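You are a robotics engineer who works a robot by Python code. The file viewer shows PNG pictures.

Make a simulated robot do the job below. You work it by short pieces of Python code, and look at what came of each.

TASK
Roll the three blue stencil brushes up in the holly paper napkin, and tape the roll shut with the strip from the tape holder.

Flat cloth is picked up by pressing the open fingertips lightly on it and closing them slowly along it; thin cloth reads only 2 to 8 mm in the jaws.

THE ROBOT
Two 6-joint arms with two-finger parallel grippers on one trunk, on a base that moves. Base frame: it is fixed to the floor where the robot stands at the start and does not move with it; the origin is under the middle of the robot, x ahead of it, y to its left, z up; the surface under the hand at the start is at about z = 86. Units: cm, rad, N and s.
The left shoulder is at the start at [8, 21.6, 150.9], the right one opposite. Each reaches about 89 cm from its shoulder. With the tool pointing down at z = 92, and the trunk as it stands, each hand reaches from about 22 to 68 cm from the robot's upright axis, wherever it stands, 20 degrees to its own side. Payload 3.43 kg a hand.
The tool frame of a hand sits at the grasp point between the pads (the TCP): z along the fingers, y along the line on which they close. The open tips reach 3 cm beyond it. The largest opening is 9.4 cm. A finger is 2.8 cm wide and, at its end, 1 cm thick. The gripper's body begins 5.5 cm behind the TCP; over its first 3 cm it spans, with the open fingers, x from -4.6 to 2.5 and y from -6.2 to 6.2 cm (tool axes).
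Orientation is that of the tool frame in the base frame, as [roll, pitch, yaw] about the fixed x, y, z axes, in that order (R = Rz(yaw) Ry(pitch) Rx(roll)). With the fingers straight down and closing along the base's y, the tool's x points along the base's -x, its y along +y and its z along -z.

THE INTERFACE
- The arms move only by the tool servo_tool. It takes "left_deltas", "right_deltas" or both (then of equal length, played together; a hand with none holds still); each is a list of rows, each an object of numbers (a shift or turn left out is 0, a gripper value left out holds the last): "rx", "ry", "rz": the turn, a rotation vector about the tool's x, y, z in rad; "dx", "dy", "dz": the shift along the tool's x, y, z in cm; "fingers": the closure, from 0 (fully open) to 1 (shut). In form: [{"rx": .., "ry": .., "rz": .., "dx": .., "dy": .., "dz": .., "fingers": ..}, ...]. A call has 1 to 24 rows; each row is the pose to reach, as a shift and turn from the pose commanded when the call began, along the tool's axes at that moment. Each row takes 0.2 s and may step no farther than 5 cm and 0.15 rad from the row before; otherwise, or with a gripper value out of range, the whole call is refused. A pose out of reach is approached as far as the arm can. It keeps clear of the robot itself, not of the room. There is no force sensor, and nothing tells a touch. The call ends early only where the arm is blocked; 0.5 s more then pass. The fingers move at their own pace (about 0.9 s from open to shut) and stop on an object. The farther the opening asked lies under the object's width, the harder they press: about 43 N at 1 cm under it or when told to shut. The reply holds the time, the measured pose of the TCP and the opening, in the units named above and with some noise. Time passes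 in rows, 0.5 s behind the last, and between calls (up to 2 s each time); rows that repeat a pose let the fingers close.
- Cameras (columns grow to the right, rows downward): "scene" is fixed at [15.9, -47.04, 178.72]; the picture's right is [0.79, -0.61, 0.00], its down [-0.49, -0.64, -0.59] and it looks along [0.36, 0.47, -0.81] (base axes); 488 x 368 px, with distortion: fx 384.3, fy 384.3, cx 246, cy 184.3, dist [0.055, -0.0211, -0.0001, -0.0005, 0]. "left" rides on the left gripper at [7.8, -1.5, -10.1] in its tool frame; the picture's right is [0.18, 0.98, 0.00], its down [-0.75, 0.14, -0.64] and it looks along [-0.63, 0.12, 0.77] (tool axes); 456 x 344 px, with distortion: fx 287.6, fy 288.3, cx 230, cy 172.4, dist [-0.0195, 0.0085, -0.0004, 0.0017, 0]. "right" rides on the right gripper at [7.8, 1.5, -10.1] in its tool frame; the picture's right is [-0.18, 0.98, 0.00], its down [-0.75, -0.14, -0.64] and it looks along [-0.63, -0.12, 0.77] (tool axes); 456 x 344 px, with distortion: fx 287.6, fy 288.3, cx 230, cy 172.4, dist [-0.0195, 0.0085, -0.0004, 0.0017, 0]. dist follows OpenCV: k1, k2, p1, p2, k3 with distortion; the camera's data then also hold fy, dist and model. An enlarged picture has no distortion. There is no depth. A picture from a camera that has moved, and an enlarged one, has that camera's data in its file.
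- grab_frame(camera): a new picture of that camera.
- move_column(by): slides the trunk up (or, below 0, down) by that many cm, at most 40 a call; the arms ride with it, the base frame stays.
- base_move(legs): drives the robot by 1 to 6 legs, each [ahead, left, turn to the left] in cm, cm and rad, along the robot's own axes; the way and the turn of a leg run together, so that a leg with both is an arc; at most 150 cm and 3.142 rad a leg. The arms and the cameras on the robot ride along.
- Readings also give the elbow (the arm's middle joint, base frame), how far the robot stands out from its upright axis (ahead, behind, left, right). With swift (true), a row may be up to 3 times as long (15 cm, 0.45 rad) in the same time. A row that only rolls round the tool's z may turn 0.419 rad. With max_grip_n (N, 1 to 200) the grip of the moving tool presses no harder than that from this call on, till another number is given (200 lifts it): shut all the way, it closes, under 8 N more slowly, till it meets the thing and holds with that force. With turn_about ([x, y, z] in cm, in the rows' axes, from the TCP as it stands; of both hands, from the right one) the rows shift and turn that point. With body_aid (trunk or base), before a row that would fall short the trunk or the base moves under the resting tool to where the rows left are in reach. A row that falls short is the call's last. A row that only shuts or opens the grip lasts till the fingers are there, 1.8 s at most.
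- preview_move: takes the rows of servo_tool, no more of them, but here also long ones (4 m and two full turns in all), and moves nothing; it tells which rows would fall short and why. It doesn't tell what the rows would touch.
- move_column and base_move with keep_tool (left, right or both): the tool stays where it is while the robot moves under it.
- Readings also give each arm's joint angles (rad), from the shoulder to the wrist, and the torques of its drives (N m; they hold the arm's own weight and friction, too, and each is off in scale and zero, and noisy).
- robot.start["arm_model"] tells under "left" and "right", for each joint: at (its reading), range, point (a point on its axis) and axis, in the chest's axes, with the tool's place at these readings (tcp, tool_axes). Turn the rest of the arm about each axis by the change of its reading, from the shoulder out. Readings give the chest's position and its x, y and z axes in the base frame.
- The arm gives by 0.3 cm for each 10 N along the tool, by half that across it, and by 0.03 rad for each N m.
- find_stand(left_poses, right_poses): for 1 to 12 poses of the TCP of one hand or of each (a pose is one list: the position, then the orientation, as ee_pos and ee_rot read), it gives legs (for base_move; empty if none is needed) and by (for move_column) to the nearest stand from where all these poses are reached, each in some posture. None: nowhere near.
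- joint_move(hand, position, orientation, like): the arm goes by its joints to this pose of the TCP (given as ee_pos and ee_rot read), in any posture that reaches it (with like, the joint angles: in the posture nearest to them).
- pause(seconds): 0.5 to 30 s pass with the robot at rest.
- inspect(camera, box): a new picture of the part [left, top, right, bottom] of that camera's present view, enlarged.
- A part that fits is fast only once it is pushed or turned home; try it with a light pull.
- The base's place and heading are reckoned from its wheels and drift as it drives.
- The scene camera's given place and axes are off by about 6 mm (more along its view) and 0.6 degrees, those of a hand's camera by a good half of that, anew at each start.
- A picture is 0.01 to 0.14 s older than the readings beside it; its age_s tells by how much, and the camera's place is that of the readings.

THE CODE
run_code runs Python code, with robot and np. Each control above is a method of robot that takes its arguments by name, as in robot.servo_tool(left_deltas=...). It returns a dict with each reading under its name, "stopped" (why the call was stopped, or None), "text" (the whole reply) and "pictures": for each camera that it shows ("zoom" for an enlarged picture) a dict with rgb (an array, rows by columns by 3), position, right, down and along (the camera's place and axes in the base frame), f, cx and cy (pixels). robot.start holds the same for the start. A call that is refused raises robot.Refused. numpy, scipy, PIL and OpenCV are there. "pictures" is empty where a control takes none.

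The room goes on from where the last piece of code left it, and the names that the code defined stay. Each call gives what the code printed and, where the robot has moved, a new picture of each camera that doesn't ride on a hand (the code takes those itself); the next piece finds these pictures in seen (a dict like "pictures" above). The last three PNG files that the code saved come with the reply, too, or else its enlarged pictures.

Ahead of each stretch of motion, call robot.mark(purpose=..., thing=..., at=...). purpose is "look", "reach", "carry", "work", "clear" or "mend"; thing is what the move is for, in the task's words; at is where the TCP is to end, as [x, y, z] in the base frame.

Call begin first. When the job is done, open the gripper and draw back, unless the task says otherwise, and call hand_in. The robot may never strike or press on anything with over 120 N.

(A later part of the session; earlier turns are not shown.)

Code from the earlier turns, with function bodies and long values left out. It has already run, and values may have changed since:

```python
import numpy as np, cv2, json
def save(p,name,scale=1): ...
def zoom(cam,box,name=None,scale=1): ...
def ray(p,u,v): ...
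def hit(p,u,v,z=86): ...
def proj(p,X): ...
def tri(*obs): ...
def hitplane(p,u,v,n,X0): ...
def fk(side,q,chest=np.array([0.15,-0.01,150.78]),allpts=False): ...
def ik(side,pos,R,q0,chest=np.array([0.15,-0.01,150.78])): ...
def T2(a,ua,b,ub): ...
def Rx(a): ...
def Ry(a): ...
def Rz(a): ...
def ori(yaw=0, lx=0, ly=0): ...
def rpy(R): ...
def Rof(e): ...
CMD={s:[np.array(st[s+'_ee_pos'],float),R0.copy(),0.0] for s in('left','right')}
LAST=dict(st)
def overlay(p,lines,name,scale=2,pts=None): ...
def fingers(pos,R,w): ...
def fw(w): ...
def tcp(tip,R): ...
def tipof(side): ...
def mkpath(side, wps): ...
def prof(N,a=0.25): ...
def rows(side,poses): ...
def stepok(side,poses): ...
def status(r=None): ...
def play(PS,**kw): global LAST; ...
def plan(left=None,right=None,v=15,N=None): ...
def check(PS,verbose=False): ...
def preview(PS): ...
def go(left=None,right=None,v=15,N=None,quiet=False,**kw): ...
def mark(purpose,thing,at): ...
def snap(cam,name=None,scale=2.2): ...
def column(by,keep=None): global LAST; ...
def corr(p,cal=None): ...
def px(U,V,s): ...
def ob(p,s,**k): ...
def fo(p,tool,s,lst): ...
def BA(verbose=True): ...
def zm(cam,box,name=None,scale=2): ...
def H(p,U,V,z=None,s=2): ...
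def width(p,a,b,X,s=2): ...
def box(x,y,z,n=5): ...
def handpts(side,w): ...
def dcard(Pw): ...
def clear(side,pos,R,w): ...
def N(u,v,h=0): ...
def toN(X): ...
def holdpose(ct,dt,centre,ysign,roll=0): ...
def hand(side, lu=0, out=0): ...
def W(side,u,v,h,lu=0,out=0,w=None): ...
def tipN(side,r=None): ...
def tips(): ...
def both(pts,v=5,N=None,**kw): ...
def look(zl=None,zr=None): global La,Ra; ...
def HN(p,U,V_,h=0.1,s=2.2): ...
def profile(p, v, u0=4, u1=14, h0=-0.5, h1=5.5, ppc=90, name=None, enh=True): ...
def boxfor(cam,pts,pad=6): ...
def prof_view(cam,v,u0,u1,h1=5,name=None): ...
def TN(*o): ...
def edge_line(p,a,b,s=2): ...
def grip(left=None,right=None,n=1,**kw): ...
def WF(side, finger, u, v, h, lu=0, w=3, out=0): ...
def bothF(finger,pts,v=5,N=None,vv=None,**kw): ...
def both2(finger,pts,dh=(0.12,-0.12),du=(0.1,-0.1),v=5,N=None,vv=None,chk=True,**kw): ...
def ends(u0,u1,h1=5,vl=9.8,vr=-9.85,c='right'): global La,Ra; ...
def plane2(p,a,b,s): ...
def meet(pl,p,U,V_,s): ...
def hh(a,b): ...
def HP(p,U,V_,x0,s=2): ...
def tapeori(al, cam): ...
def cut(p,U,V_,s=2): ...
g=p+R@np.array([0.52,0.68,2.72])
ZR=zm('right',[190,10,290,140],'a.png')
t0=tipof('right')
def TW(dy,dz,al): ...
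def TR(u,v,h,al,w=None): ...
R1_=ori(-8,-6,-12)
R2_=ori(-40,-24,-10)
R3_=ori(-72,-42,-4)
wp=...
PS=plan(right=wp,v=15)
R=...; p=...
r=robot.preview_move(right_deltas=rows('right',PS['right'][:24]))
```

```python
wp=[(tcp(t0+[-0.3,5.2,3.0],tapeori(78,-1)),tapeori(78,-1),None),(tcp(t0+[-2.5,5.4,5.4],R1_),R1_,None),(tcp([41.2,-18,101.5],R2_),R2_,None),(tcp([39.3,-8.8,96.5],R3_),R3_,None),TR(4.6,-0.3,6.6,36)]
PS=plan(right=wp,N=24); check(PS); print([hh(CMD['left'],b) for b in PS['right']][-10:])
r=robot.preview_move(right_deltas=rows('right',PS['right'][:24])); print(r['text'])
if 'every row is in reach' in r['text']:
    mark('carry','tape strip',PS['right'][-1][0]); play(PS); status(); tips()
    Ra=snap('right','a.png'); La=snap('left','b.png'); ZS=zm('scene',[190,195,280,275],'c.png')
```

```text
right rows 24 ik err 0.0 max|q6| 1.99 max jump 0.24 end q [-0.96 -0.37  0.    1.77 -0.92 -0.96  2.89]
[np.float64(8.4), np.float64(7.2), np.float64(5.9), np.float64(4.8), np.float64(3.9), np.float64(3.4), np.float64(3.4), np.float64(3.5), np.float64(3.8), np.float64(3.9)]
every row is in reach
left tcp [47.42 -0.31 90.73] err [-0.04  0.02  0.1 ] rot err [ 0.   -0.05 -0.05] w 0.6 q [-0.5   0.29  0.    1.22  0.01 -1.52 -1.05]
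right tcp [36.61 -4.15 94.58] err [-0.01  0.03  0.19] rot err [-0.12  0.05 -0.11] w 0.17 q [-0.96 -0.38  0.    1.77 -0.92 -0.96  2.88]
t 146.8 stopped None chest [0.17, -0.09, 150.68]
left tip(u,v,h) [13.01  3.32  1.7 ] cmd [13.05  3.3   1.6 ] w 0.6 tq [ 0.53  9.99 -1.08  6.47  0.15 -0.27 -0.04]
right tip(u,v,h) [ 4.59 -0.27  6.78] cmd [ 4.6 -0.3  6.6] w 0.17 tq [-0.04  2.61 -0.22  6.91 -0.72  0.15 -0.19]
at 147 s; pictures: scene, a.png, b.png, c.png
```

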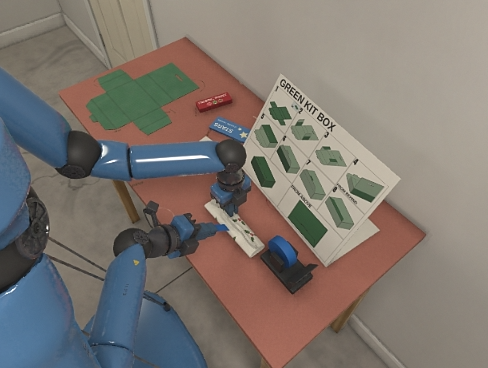

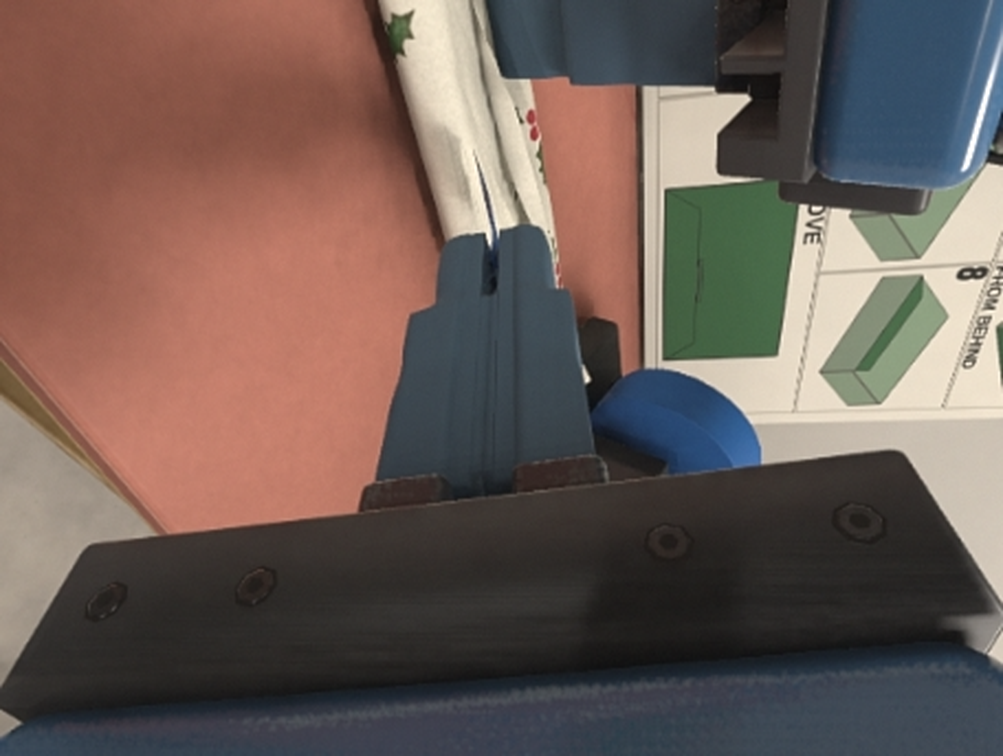

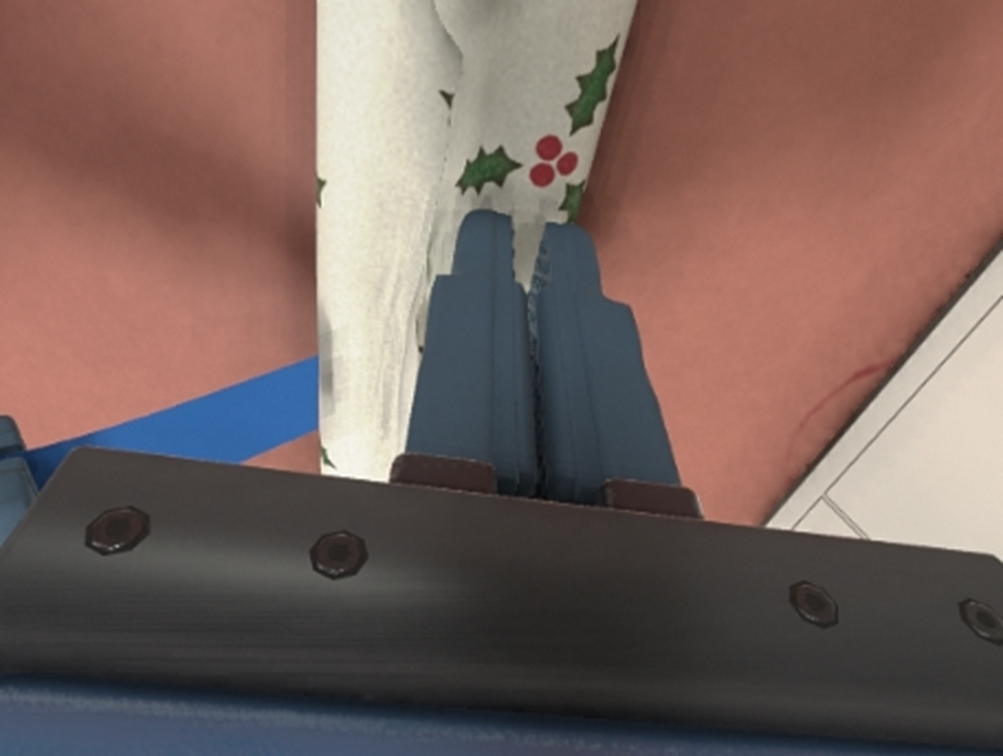

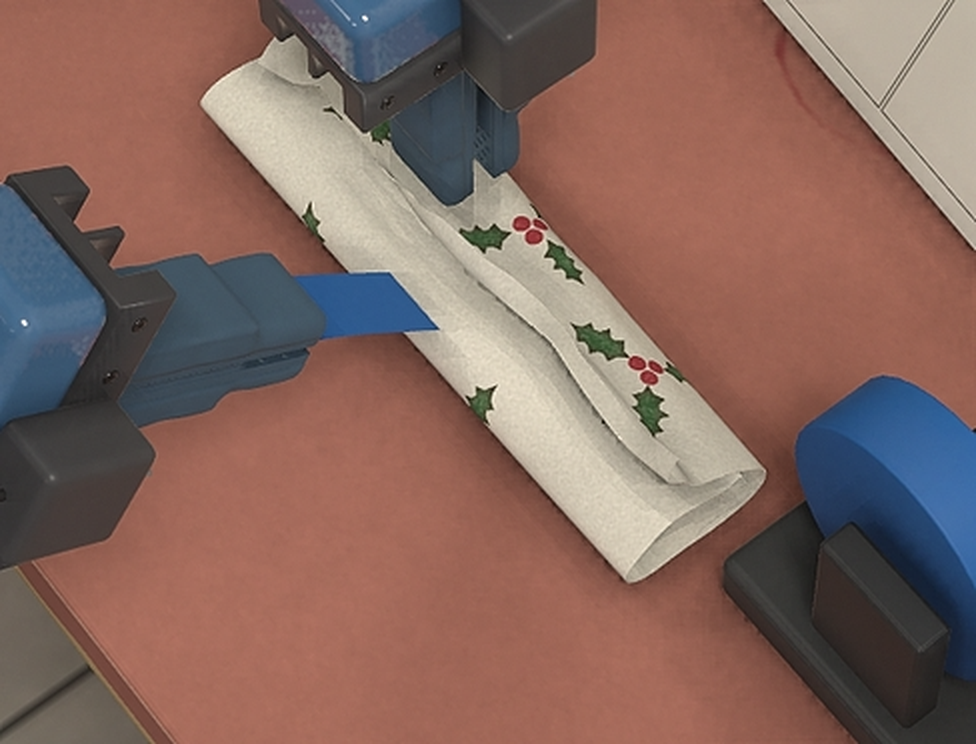

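```python
ZR=zm('right',[170,10,280,130],'a.png')
pl_=edge_line(Ra,(474,150),(495,232),2.2)
e1,e2=cut(ZS,388,272),cut(ZS,439,328); print(toN(e1),toN(e2))
print(TN((ZS,388,272,2),(Ra,474,150,2.2)))
pos,R=Ra['tool']; print(R.T@(e1-pos),R.T@(e2-pos))
for h in(1.0,): print('rear',HN(La,319,300,h),HN(La,322,470,h),'front',HN(La,636,5,h),HN(La,588,210,h),'scene front',HN(ZS,580,255,1.5,2),HN(ZS,670,358,1.5,2))
for h in(2.0,2.3,2.6): print(h,'seam',HN(ZS,420,225,h,2),HN(ZS,467,272,h,2),HN(ZS,520,315,h,2),'L',HN(La,418,330,h),HN(La,440,190,h))
print('berries',TN((ZS,530,230,2),(Ra,531,122,2.2)))
prof_view('scene',-10.0,6,17,5,'b.png'); ZS2=zm('scene',[220,208,256,244],'c.png')
```

```text
[8.91 1.04 2.62] [ 8.91 -1.36  2.73]
(array([8.8 , 0.9 , 2.82]), [0.07, 0.07])
[ 1.33 -0.82  8.94] [-1.07 -0.74  8.88]
rear [8.54 1.24 1.  ] [ 8.59 -5.03  1.  ] front [14.31  8.79  1.  ] [14.48  4.76  1.  ] scene front [13.94 -1.45  1.5 ] [13.83 -5.68  1.5 ]
2.0 seam [10.77  2.01  2.  ] [10.88 -0.08  2.  ] [11.19 -2.13  2.  ] L [11.11  1.52  2.  ] [11.23  5.04  2.  ]
2.3 seam [10.67  1.87  2.3 ] [10.78 -0.22  2.3 ] [11.09 -2.27  2.3 ] L [11.13  1.73  2.3 ] [11.24  5.17  2.3 ]
2.6 seam [10.57  1.72  2.6 ] [10.68 -0.36  2.6 ] [10.99 -2.4   2.6 ] L [11.14  1.95  2.6 ] [11.26  5.3   2.6 ]
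berries (array([13.22, -0.01,  1.66]), [0.07, 0.07])
at 147 s; pictures: a.png, b.png, c.png
```

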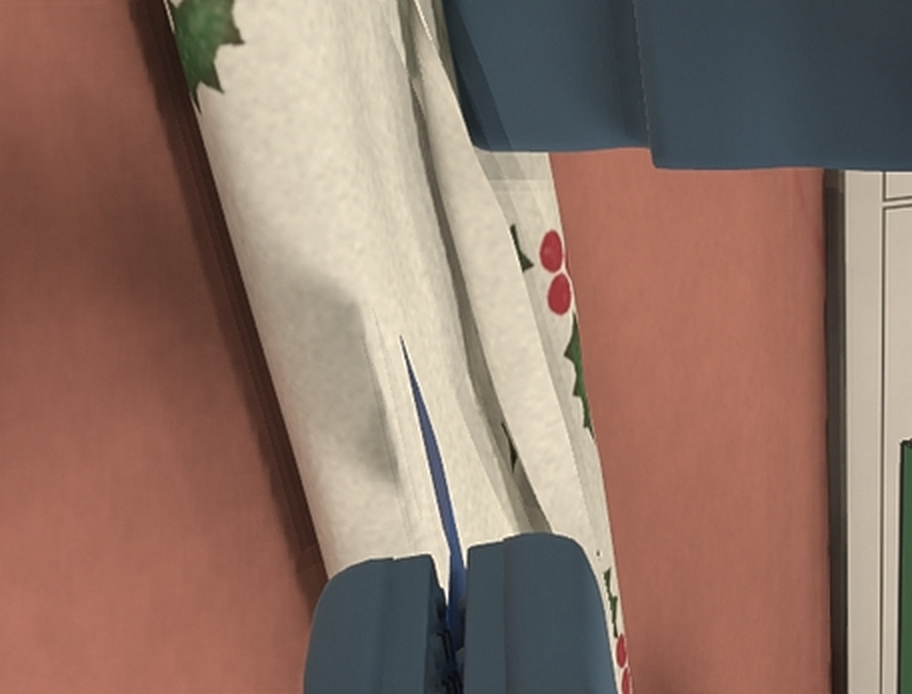

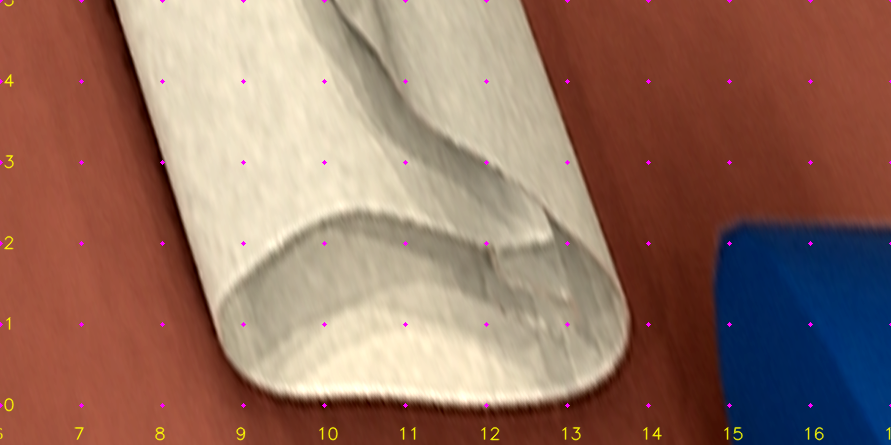

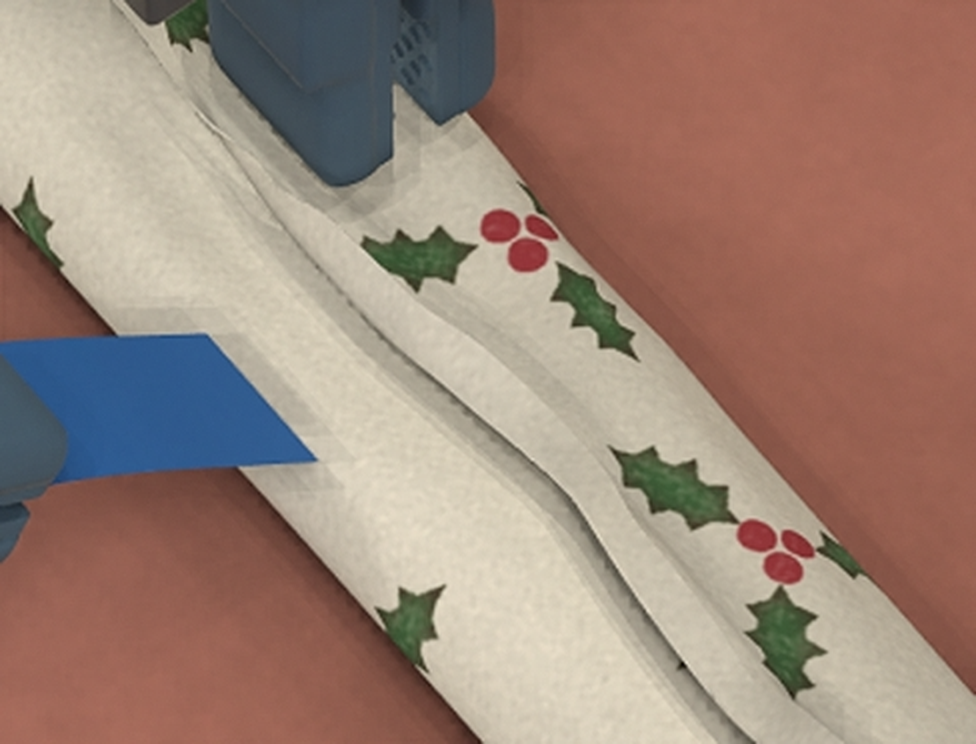

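```python
wp=[TR(5.4,-0.3,7.0,33),TR(7.0,-0.3,7.2,30),TR(8.9,-0.3,6.2,30),TR(9.65,-0.3,4.9,30),TR(9.55,-0.3,4.3,30)]
PS=plan(right=wp,N=10); check(PS); print([hh(CMD['left'],b) for b in PS['right']])
for p,R,f in PS['right']: print(toN(p+R@np.array([0.13,-0.78,8.9])),end=' ')
r=robot.preview_move(right_deltas=rows('right',PS['right'][:24])); print(r['text'])
```

```text
right rows 10 ik err 0.22 max|q6| 0.96 max jump 0.05 end q [-0.83 -0.27  0.    1.56 -1.1  -0.77  3.  ]
[np.float64(3.8), np.float64(3.4), np.float64(2.9), np.float64(2.3), np.float64(1.6), np.float64(1.3), np.float64(1.8), np.float64(1.3), np.float64(1.4), np.float64(1.5)]
[ 9.05 -0.17  2.64] [ 9.45 -0.17  2.92] [10.2  -0.17  3.23] [11.33 -0.17  3.53] [12.25 -0.17  3.47] [13.11 -0.17  3.  ] [13.78 -0.17  2.41] [14.31 -0.17  1.6 ] [14.34 -0.17  0.97] [14.27 -0.17  0.67] every row is in reach
at 147 s; pictures: scene
```

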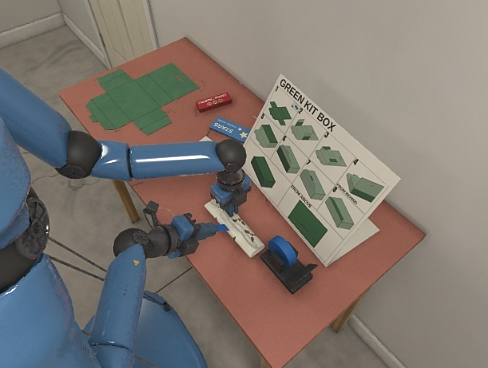

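```python
CMD['right'][0]=CMD['right'][0]+np.array([0,0,0.08])
for al in(35,38,41): print(al,ik('right',TR(8.85,-0.3,2.5,al)[0],TR(8.85,-0.3,2.5,al)[1],LAST['right_joint angles'],np.array(LAST['chest position'])))
wp=[TR(5.4,-0.7,7.2,35),TR(7.2,-1.1,7.5,34),TR(9.1,-0.8,6.6,34),TR(10.0,-0.35,5.4,35),TR(10.0,-0.3,4.75,35)]
PS=plan(right=wp,N=11); check(PS); print([hh(CMD['left'],b) for b in PS['right']])
r=robot.preview_move(right_deltas=rows('right',PS['right'][:24])); print(r['text'])
if 'every row is in reach' in r['text']:
    mark('carry','tape strip',PS['right'][-1][0]); play(PS); tips()
    ZR=zm('right',[170,10,300,150],'a.png'); La=snap('left','b.png'); ZS=zm('scene',[215,200,263,245],'c.png')
```

```text
35 (array([-0.82, -0.26,  0.  ,  1.54, -0.99, -0.78,  2.93]), np.float64(1.4579841531508496e-14))
38 (array([-0.8 , -0.26,  0.  ,  1.57, -0.89, -0.79,  2.83]), np.float64(4.4672085959071256e-14))
41 (array([-0.78, -0.26,  0.  ,  1.6 , -0.79, -0.82,  2.73]), np.float64(3.278053896585993e-14))
right rows 11 ik err 0.0 max|q6| 0.96 max jump 0.03 end q [-0.79 -0.27  0.    1.62 -0.92 -0.79  2.82]
[np.float64(3.6), np.float64(3.1), np.float64(2.5), np.float64(2.0), np.float64(1.3), np.float64(0.8), np.float64(1.0), np.float64(1.0), np.float64(1.1), np.float64(1.0), np.float64(1.0)]
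every row is in reach
left tip(u,v,h) [13.01  3.31  1.71] cmd [13.05  3.3   1.6 ] w 0.6 tq [ 0.62  9.61 -1.4   6.53  0.18 -0.18 -0.06]
right tip(u,v,h) [ 9.9  -0.36  4.75] cmd [10.   -0.3   4.75] w 0.17 tq [-0.23  5.29 -0.13  7.27 -0.66  0.42 -0.25]
at 149 s; pictures: scene, a.png, b.png, c.png
```

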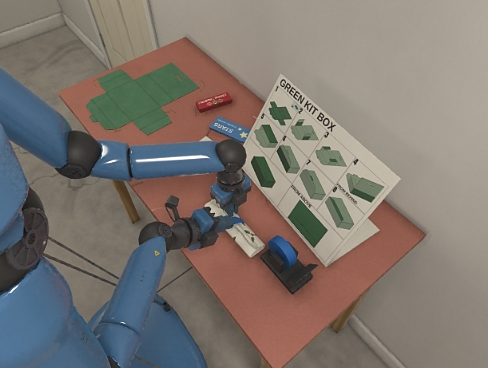

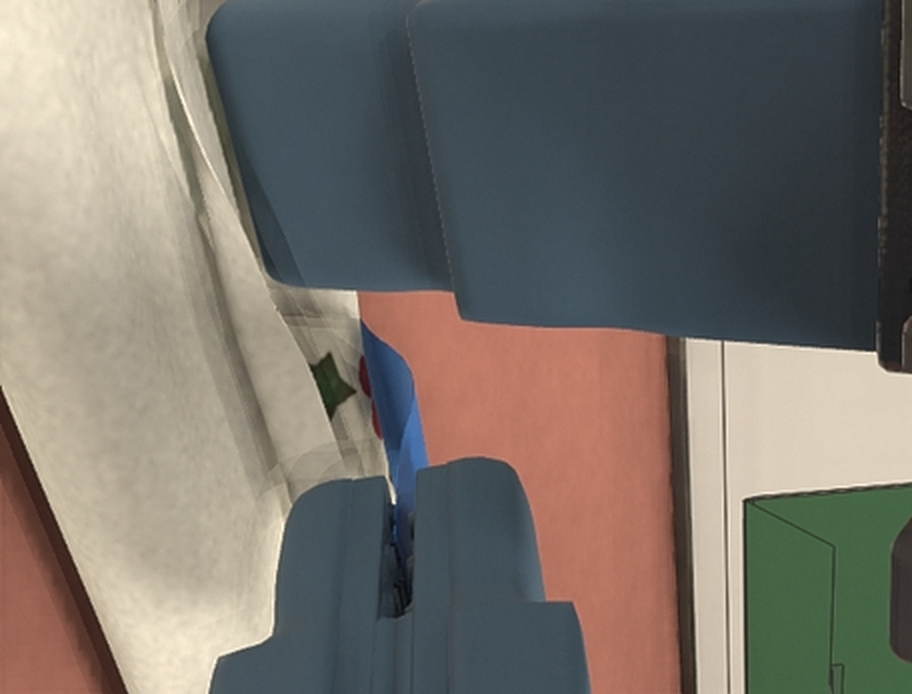

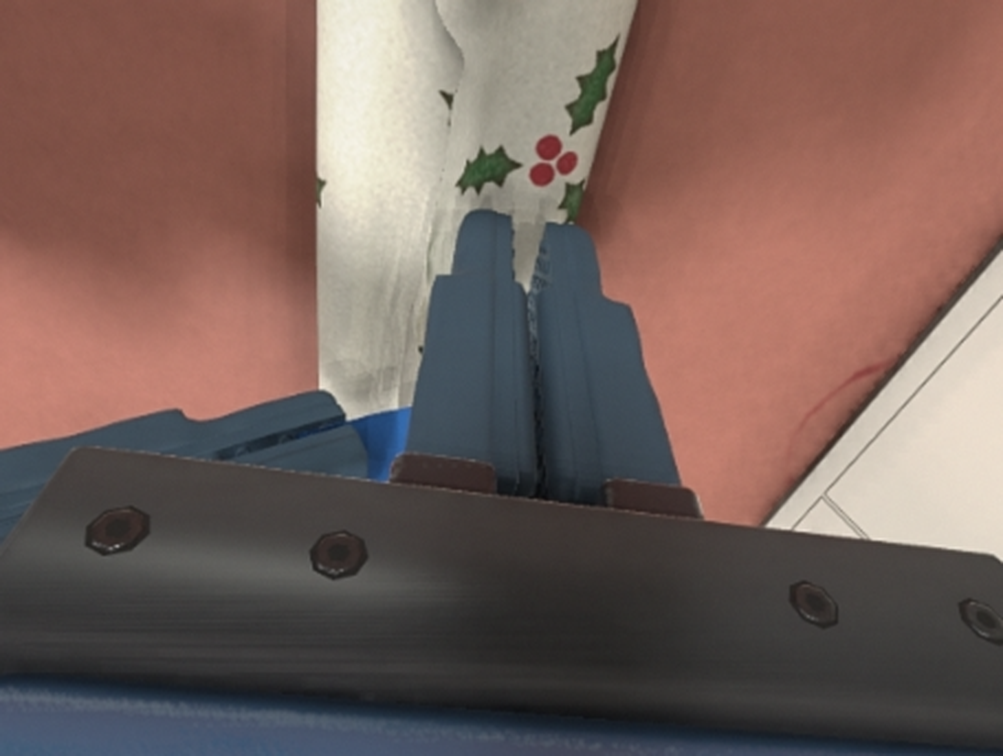

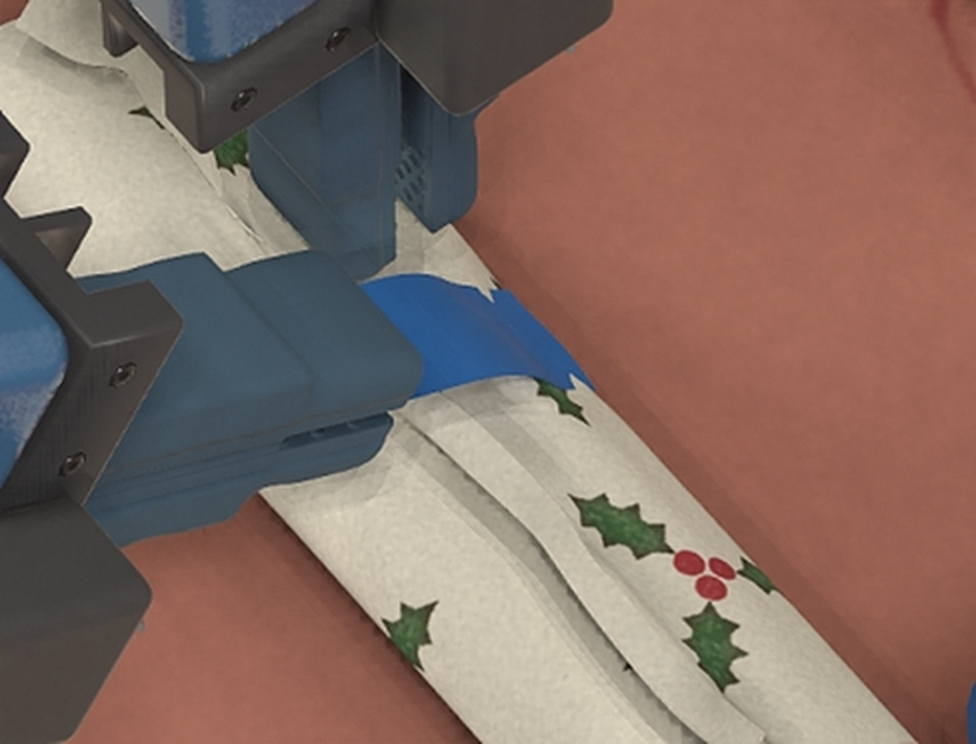

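```python
print('end',HN(ZS,510,290,1.5,2),HN(ZS,594,386,1.5,2))
wp=[TR(9.35,-0.3,4.75,35),TR(8.8,-0.3,3.9,35),TR(8.45,-0.3,3.0,36),TR(8.35,-0.3,2.3,36)]
PS=plan(right=wp,N=8); check(PS)
mark('work','tape strip',PS['right'][-1][0]); play(PS); tips()
ZR=zm('right',[170,10,300,150],'a.png'); La=snap('left','b.png'); ZS=zm('scene',[215,200,263,245],'c.png')
```

```text
end [13.92  0.49  1.5 ] [13.86 -1.8   1.5 ]
right rows 8 ik err 0.0 max|q6| 0.81 max jump 0.03 end q [-0.83 -0.27  0.    1.55 -0.97 -0.79  2.92]
left tip(u,v,h) [13.    3.32  1.71] cmd [13.05  3.3   1.6 ] w 0.6 tq [ 0.79  9.8  -1.7   6.53  0.17 -0.22 -0.08]
right tip(u,v,h) [ 8.29 -0.4   2.18] cmd [ 8.35 -0.3   2.3 ] w 0.17 tq [ 0.36  5.06  0.06  6.46 -0.74  0.23 -0.16]
at 152 s; pictures: scene, a.png, b.png, c.png
```

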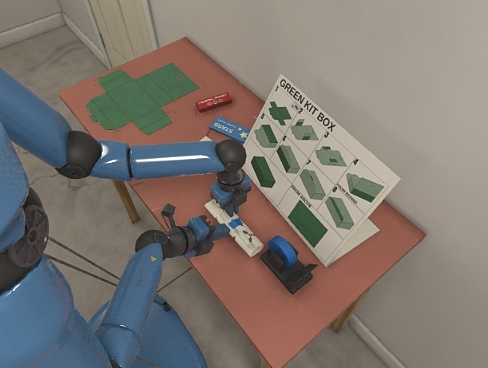

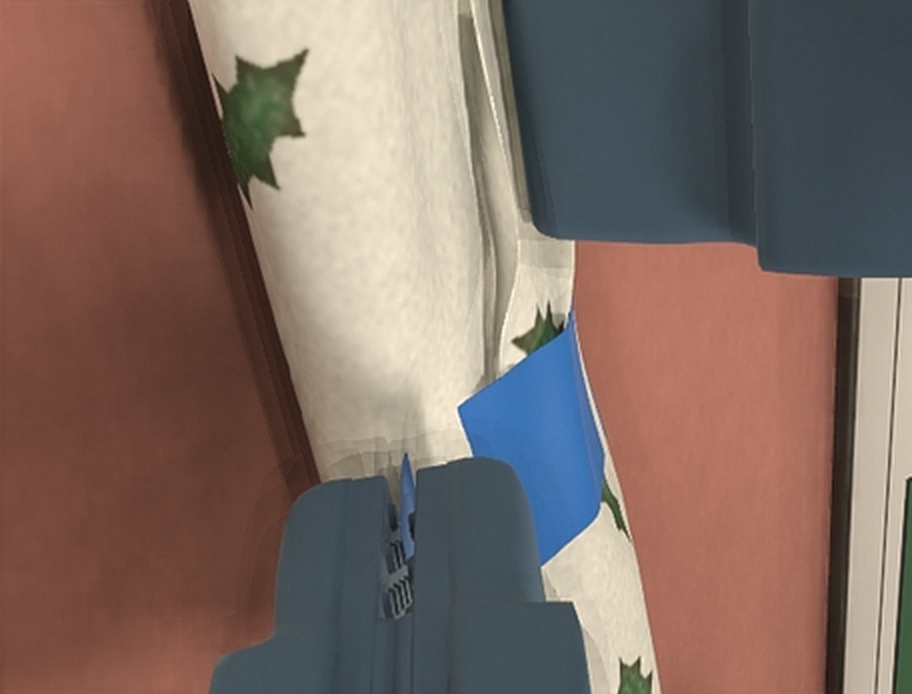

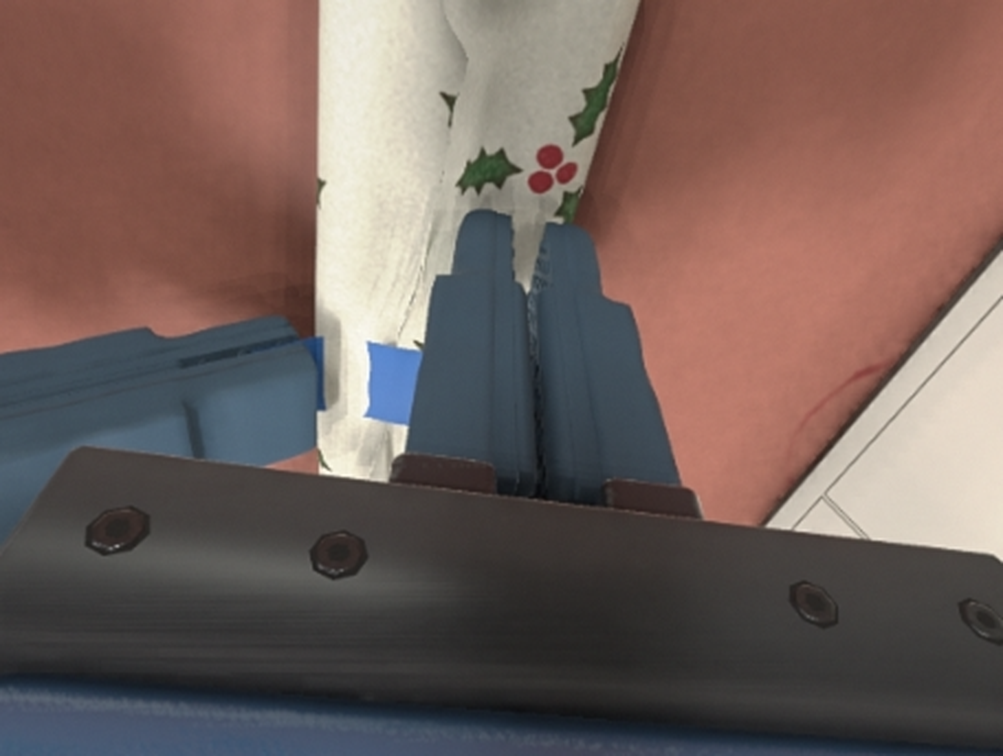

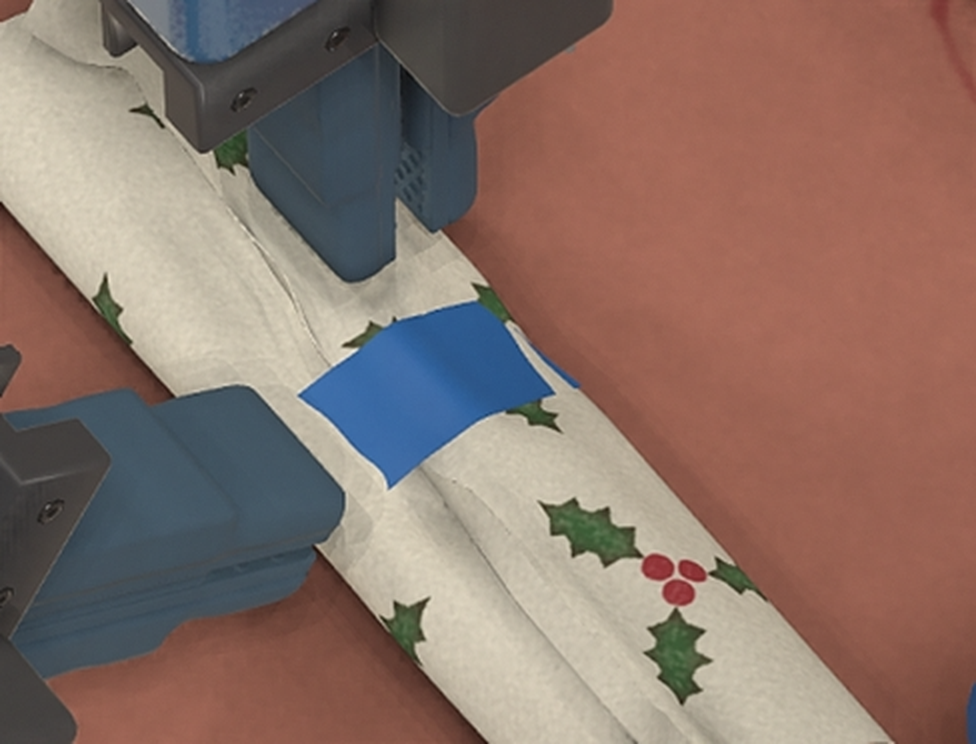

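```python
print('seam',HN(ZS,425,465,2.1,2),HN(ZS,330,365,2.1,2),'tape pts',HN(ZS,300,395,2.15,2),HN(ZS,388,490,2.15,2),HN(ZS,400,320,2.3,2),HN(ZS,478,302,1.9,2))
wp=[W('left',13.0,3.2,2.6,2,0,0.7),W('left',12.5,1.6,3.3,4,0,0.7),W('left',11.8,-0.3,2.9,5,0,0.7),W('left',11.65,-0.4,2.1,5,0,0.7),W('left',11.65,-0.4,1.5,5,0,0.7)]
PS=plan(left=wp,N=10); check(PS); print([hh(a,CMD['right']) for a in PS['left']])
r=robot.preview_move(left_deltas=rows('left',PS['left'])); print(r['text'])
if 'every row is in reach' in r['text']:
    mark('work','tape strip',PS['left'][-1][0]); play(PS); tips()
    ZR=zm('right',[170,10,300,150],'a.png'); La=snap('left','b.png'); ZS=zm('scene',[205,195,275,265],'c.png')
```

```text
seam [10.61 -1.5   2.1 ] [10.55  0.93  2.1 ] tape pts [9.81 0.76 2.15] [ 9.85 -1.51  2.15] [11.88  0.79  2.3 ] [13.23  0.45  1.9 ]
left rows 10 ik err 0.0 max|q6| 1.6 max jump 0.02 end q [-0.57  0.36  0.    1.1   0.05 -1.53 -0.98]
[np.float64(2.5), np.float64(2.7), np.float64(2.6), np.float64(2.4), np.float64(2.1), np.float64(1.9), np.float64(1.6), np.float64(1.5), np.float64(1.3), np.float64(1.2)]
every row is in reach
left tip(u,v,h) [11.68 -0.47  1.8 ] cmd [11.65 -0.4   1.5 ] w 0.61 tq [-0.01 10.67 -1.33  5.6   0.24  0.15  0.01]
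right tip(u,v,h) [ 8.29 -0.41  2.21] cmd [ 8.35 -0.3   2.3 ] w 0.17 tq [-0.15  4.99 -0.03  6.57 -0.77  0.36 -0.06]
at 154 s; pictures: scene, a.png, b.png, c.png
```

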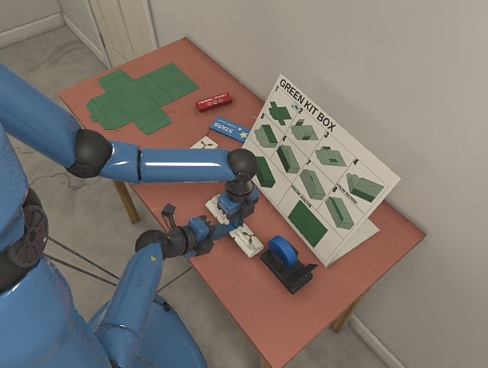

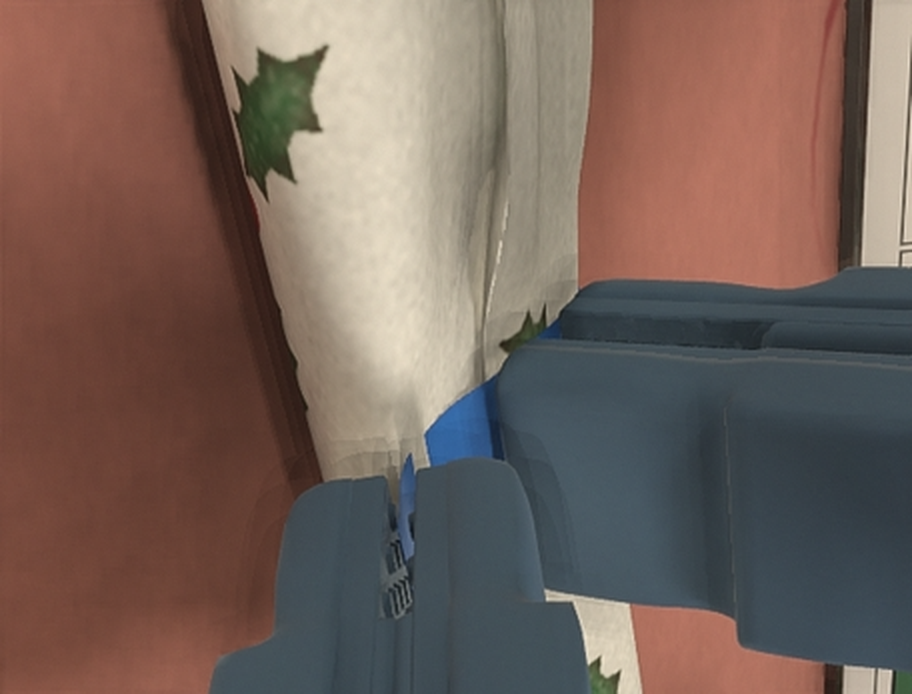

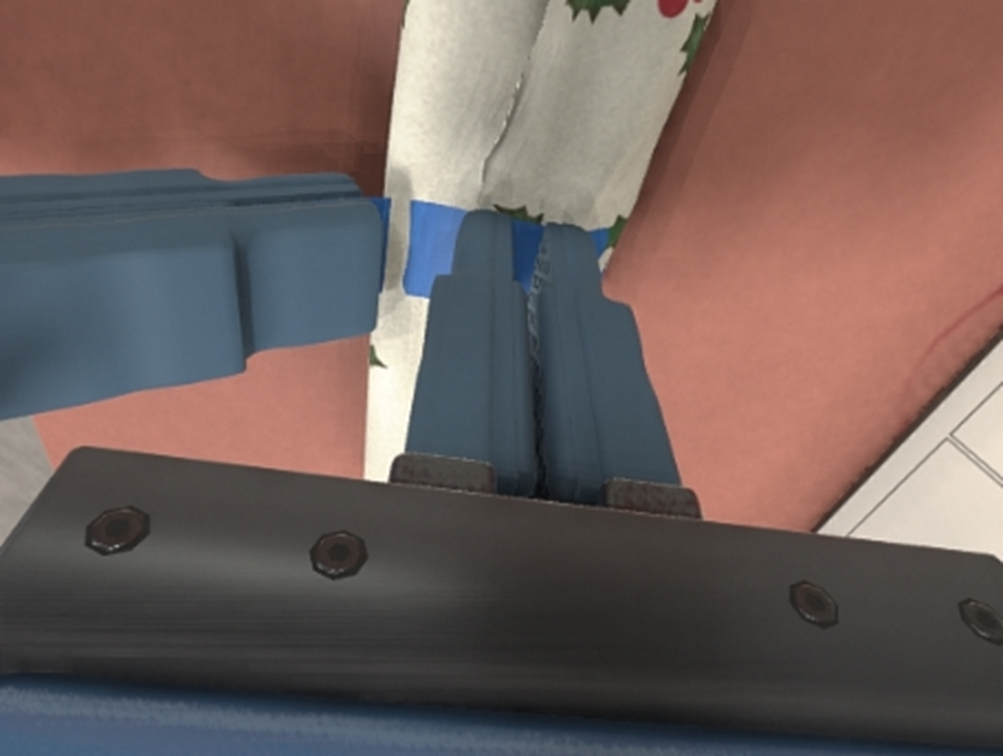

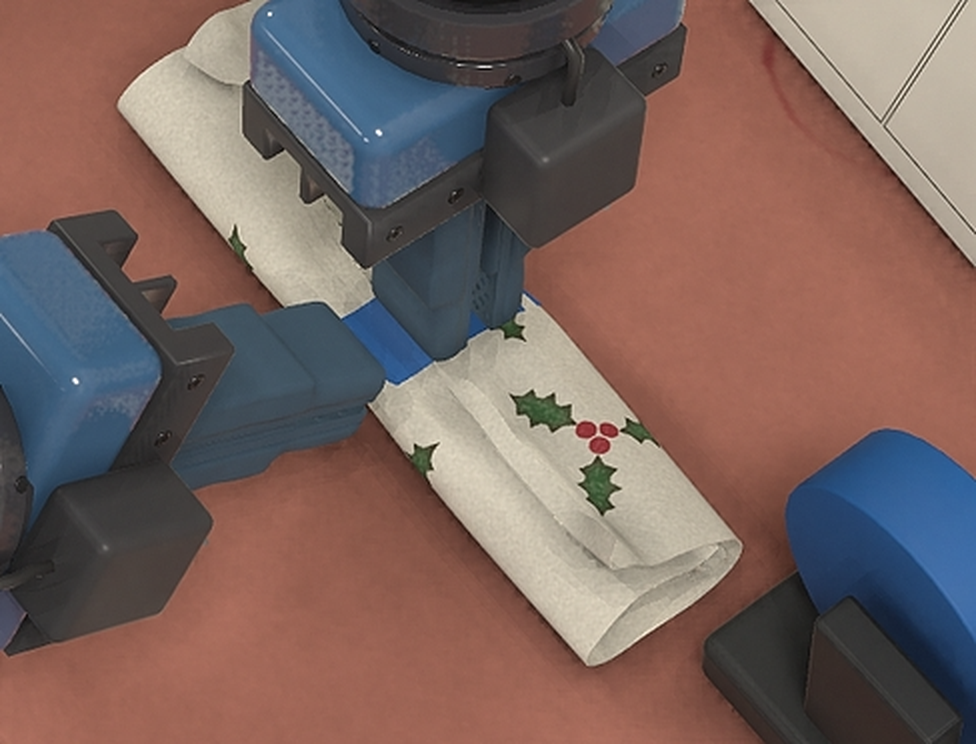

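```python
mark('clear','tape strip',TR(5.5,-0.3,3.6,36)[0])
grip(right=1.3,max_grip_n=200); tips()
ZR=zm('right',[180,60,280,150],'a.png'); ZA=zm('left',[100,60,230,160],'b.png')
```

```text
left tip(u,v,h) [11.65 -0.47  1.81] cmd [11.65 -0.4   1.5 ] w 0.61 tq [ 0.05 10.34 -0.73  6.13  0.3   0.08 -0.03]
right tip(u,v,h) [ 8.26 -0.39  2.2 ] cmd [ 8.35 -0.3   2.3 ] w 1.25 tq [-0.75  4.08 -0.1   6.76 -0.75  0.26 -0.13]
at 155 s; pictures: scene, a.png, b.png
```

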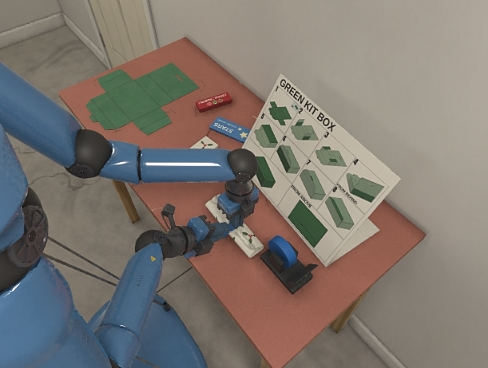

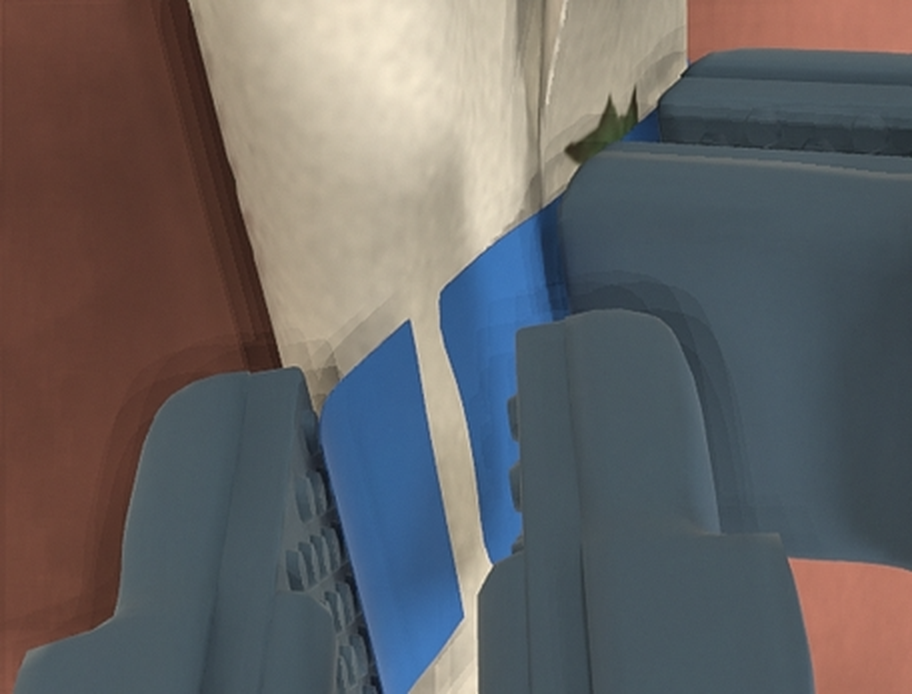

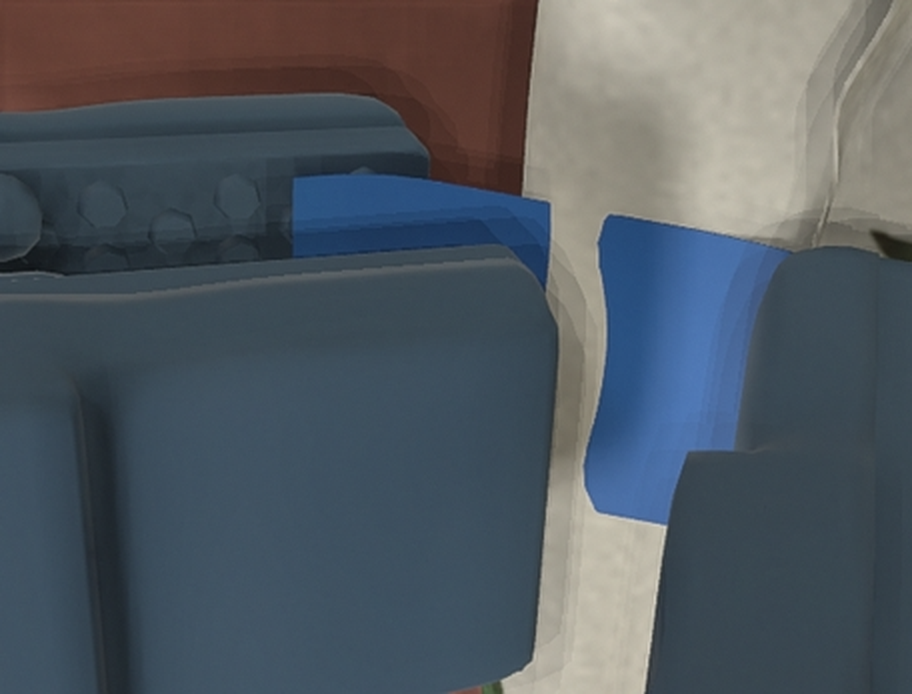

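```python
wp=[TR(7.9,-0.3,1.95,36),TR(7.0,-0.3,1.85,36),TR(5.9,-0.3,1.9,37)]
PS=plan(right=wp,N=7); check(PS)
mark('clear','tape strip',PS['right'][-1][0]); play(PS); tips()
ZR=zm('right',[170,30,310,150],'a.png'); La=snap('left','b.png'); ZS=zm('scene',[205,195,275,265],'c.png')
```

```text
right rows 7 ik err 0.0 max|q6| 0.84 max jump 0.02 end q [-0.9  -0.31  0.    1.58 -0.97 -0.84  2.97]
left tip(u,v,h) [11.69 -0.48  1.81] cmd [11.65 -0.4   1.5 ] w 0.61 tq [ 0.32  9.61 -1.08  5.93  0.43 -0.02 -0.13]
right tip(u,v,h) [ 6.07 -0.4   1.85] cmd [ 5.9 -0.3  1.9] w 1.26 tq [-0.47  3.17  0.04  6.09 -0.92  0.15 -0.13]
at 156 s; pictures: scene, a.png, b.png, c.png
```

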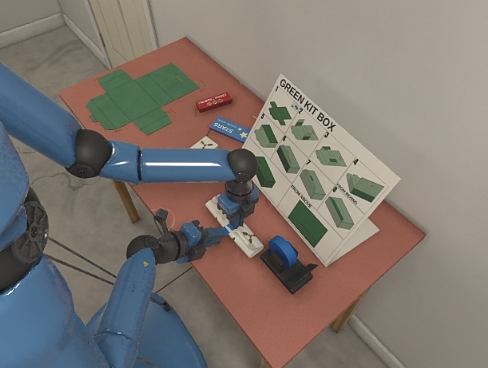

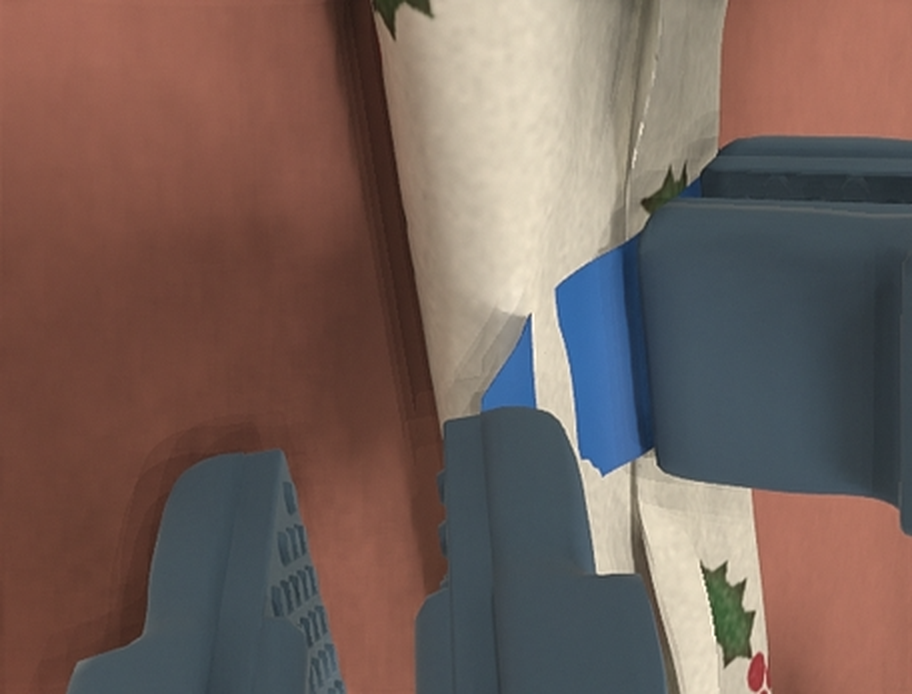

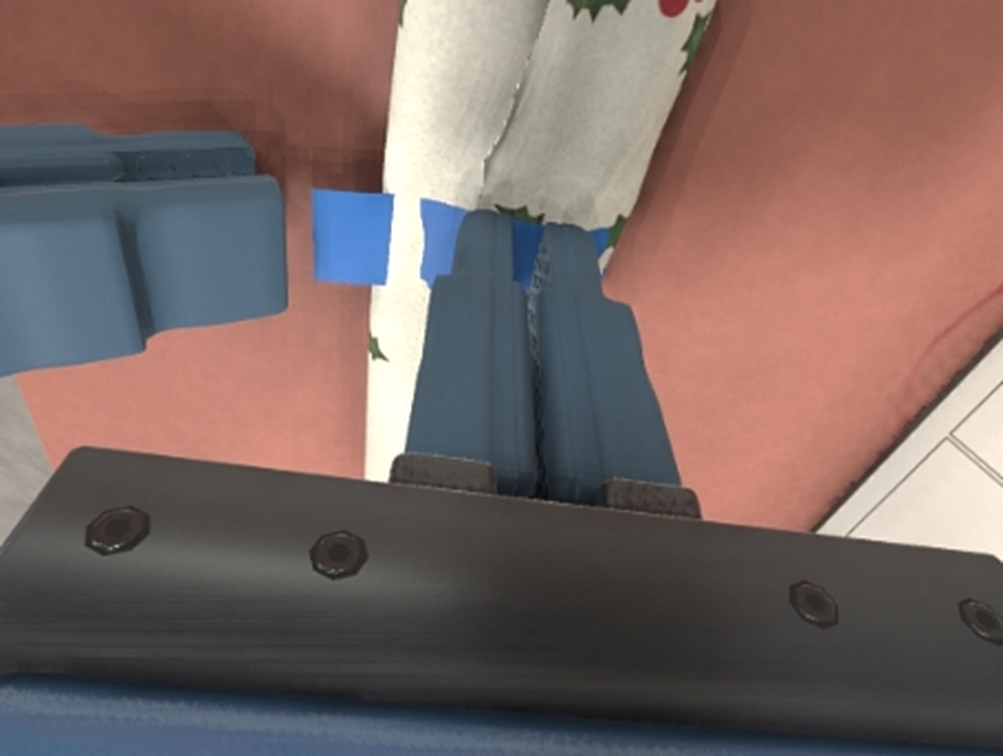

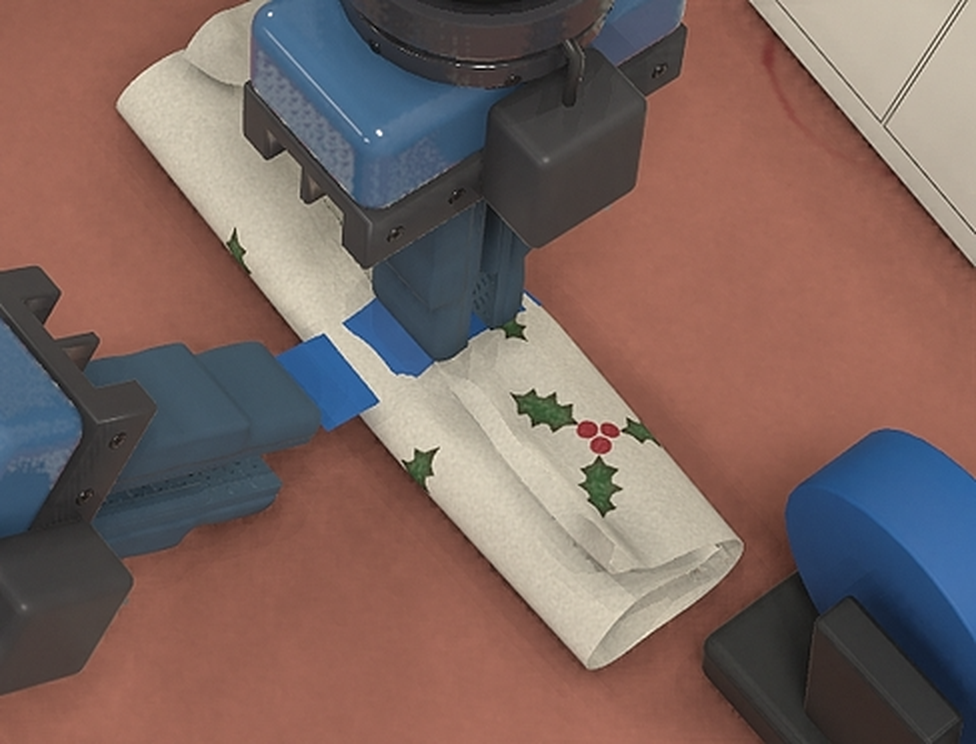

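```python
PS=plan(left=[W('left',12.5,-0.4,1.5,5,0,0.7),W('left',13.3,-0.4,1.45,6,0,0.7)],right=[TR(6.0,-0.3,2.6,39,0.8),TR(7.6,-0.4,3.9,42,0)],N=7)
check(PS); print([hh(a,b) for a,b in zip(PS['left'],PS['right'])])
mark('work','tape strip',PS['left'][-1][0]); play(PS); tips()
ZR=zm('right',[170,30,310,150],'a.png'); La=snap('left','b.png'); ZS=zm('scene',[205,195,275,265],'c.png')
```

```text
left rows 7 ik err 0.0 max|q6| 1.53 max jump 0.02 end q [-0.54  0.43  0.    1.    0.06 -1.51 -1.01]
right rows 7 ik err 0.0 max|q6| 0.88 max jump 0.05 end q [-0.8  -0.29  0.    1.68 -0.75 -0.88  2.69]
[np.float64(3.2), np.float64(3.4), np.float64(3.7), np.float64(3.7), np.float64(3.7), np.float64(3.5), np.float64(3.4)]
left tip(u,v,h) [13.34 -0.44  1.76] cmd [13.3  -0.4   1.45] w 0.6 tq [ 0.23  9.91 -0.71  5.16 -0.04 -0.2  -0.11]
right tip(u,v,h) [ 7.48 -0.59  3.9 ] cmd [ 7.6 -0.4  3.9] w 0.02 tq [-0.06  4.53 -0.03  7.19 -0.68  0.32 -0.12]
at 159 s; pictures: scene, a.png, b.png, c.png
```

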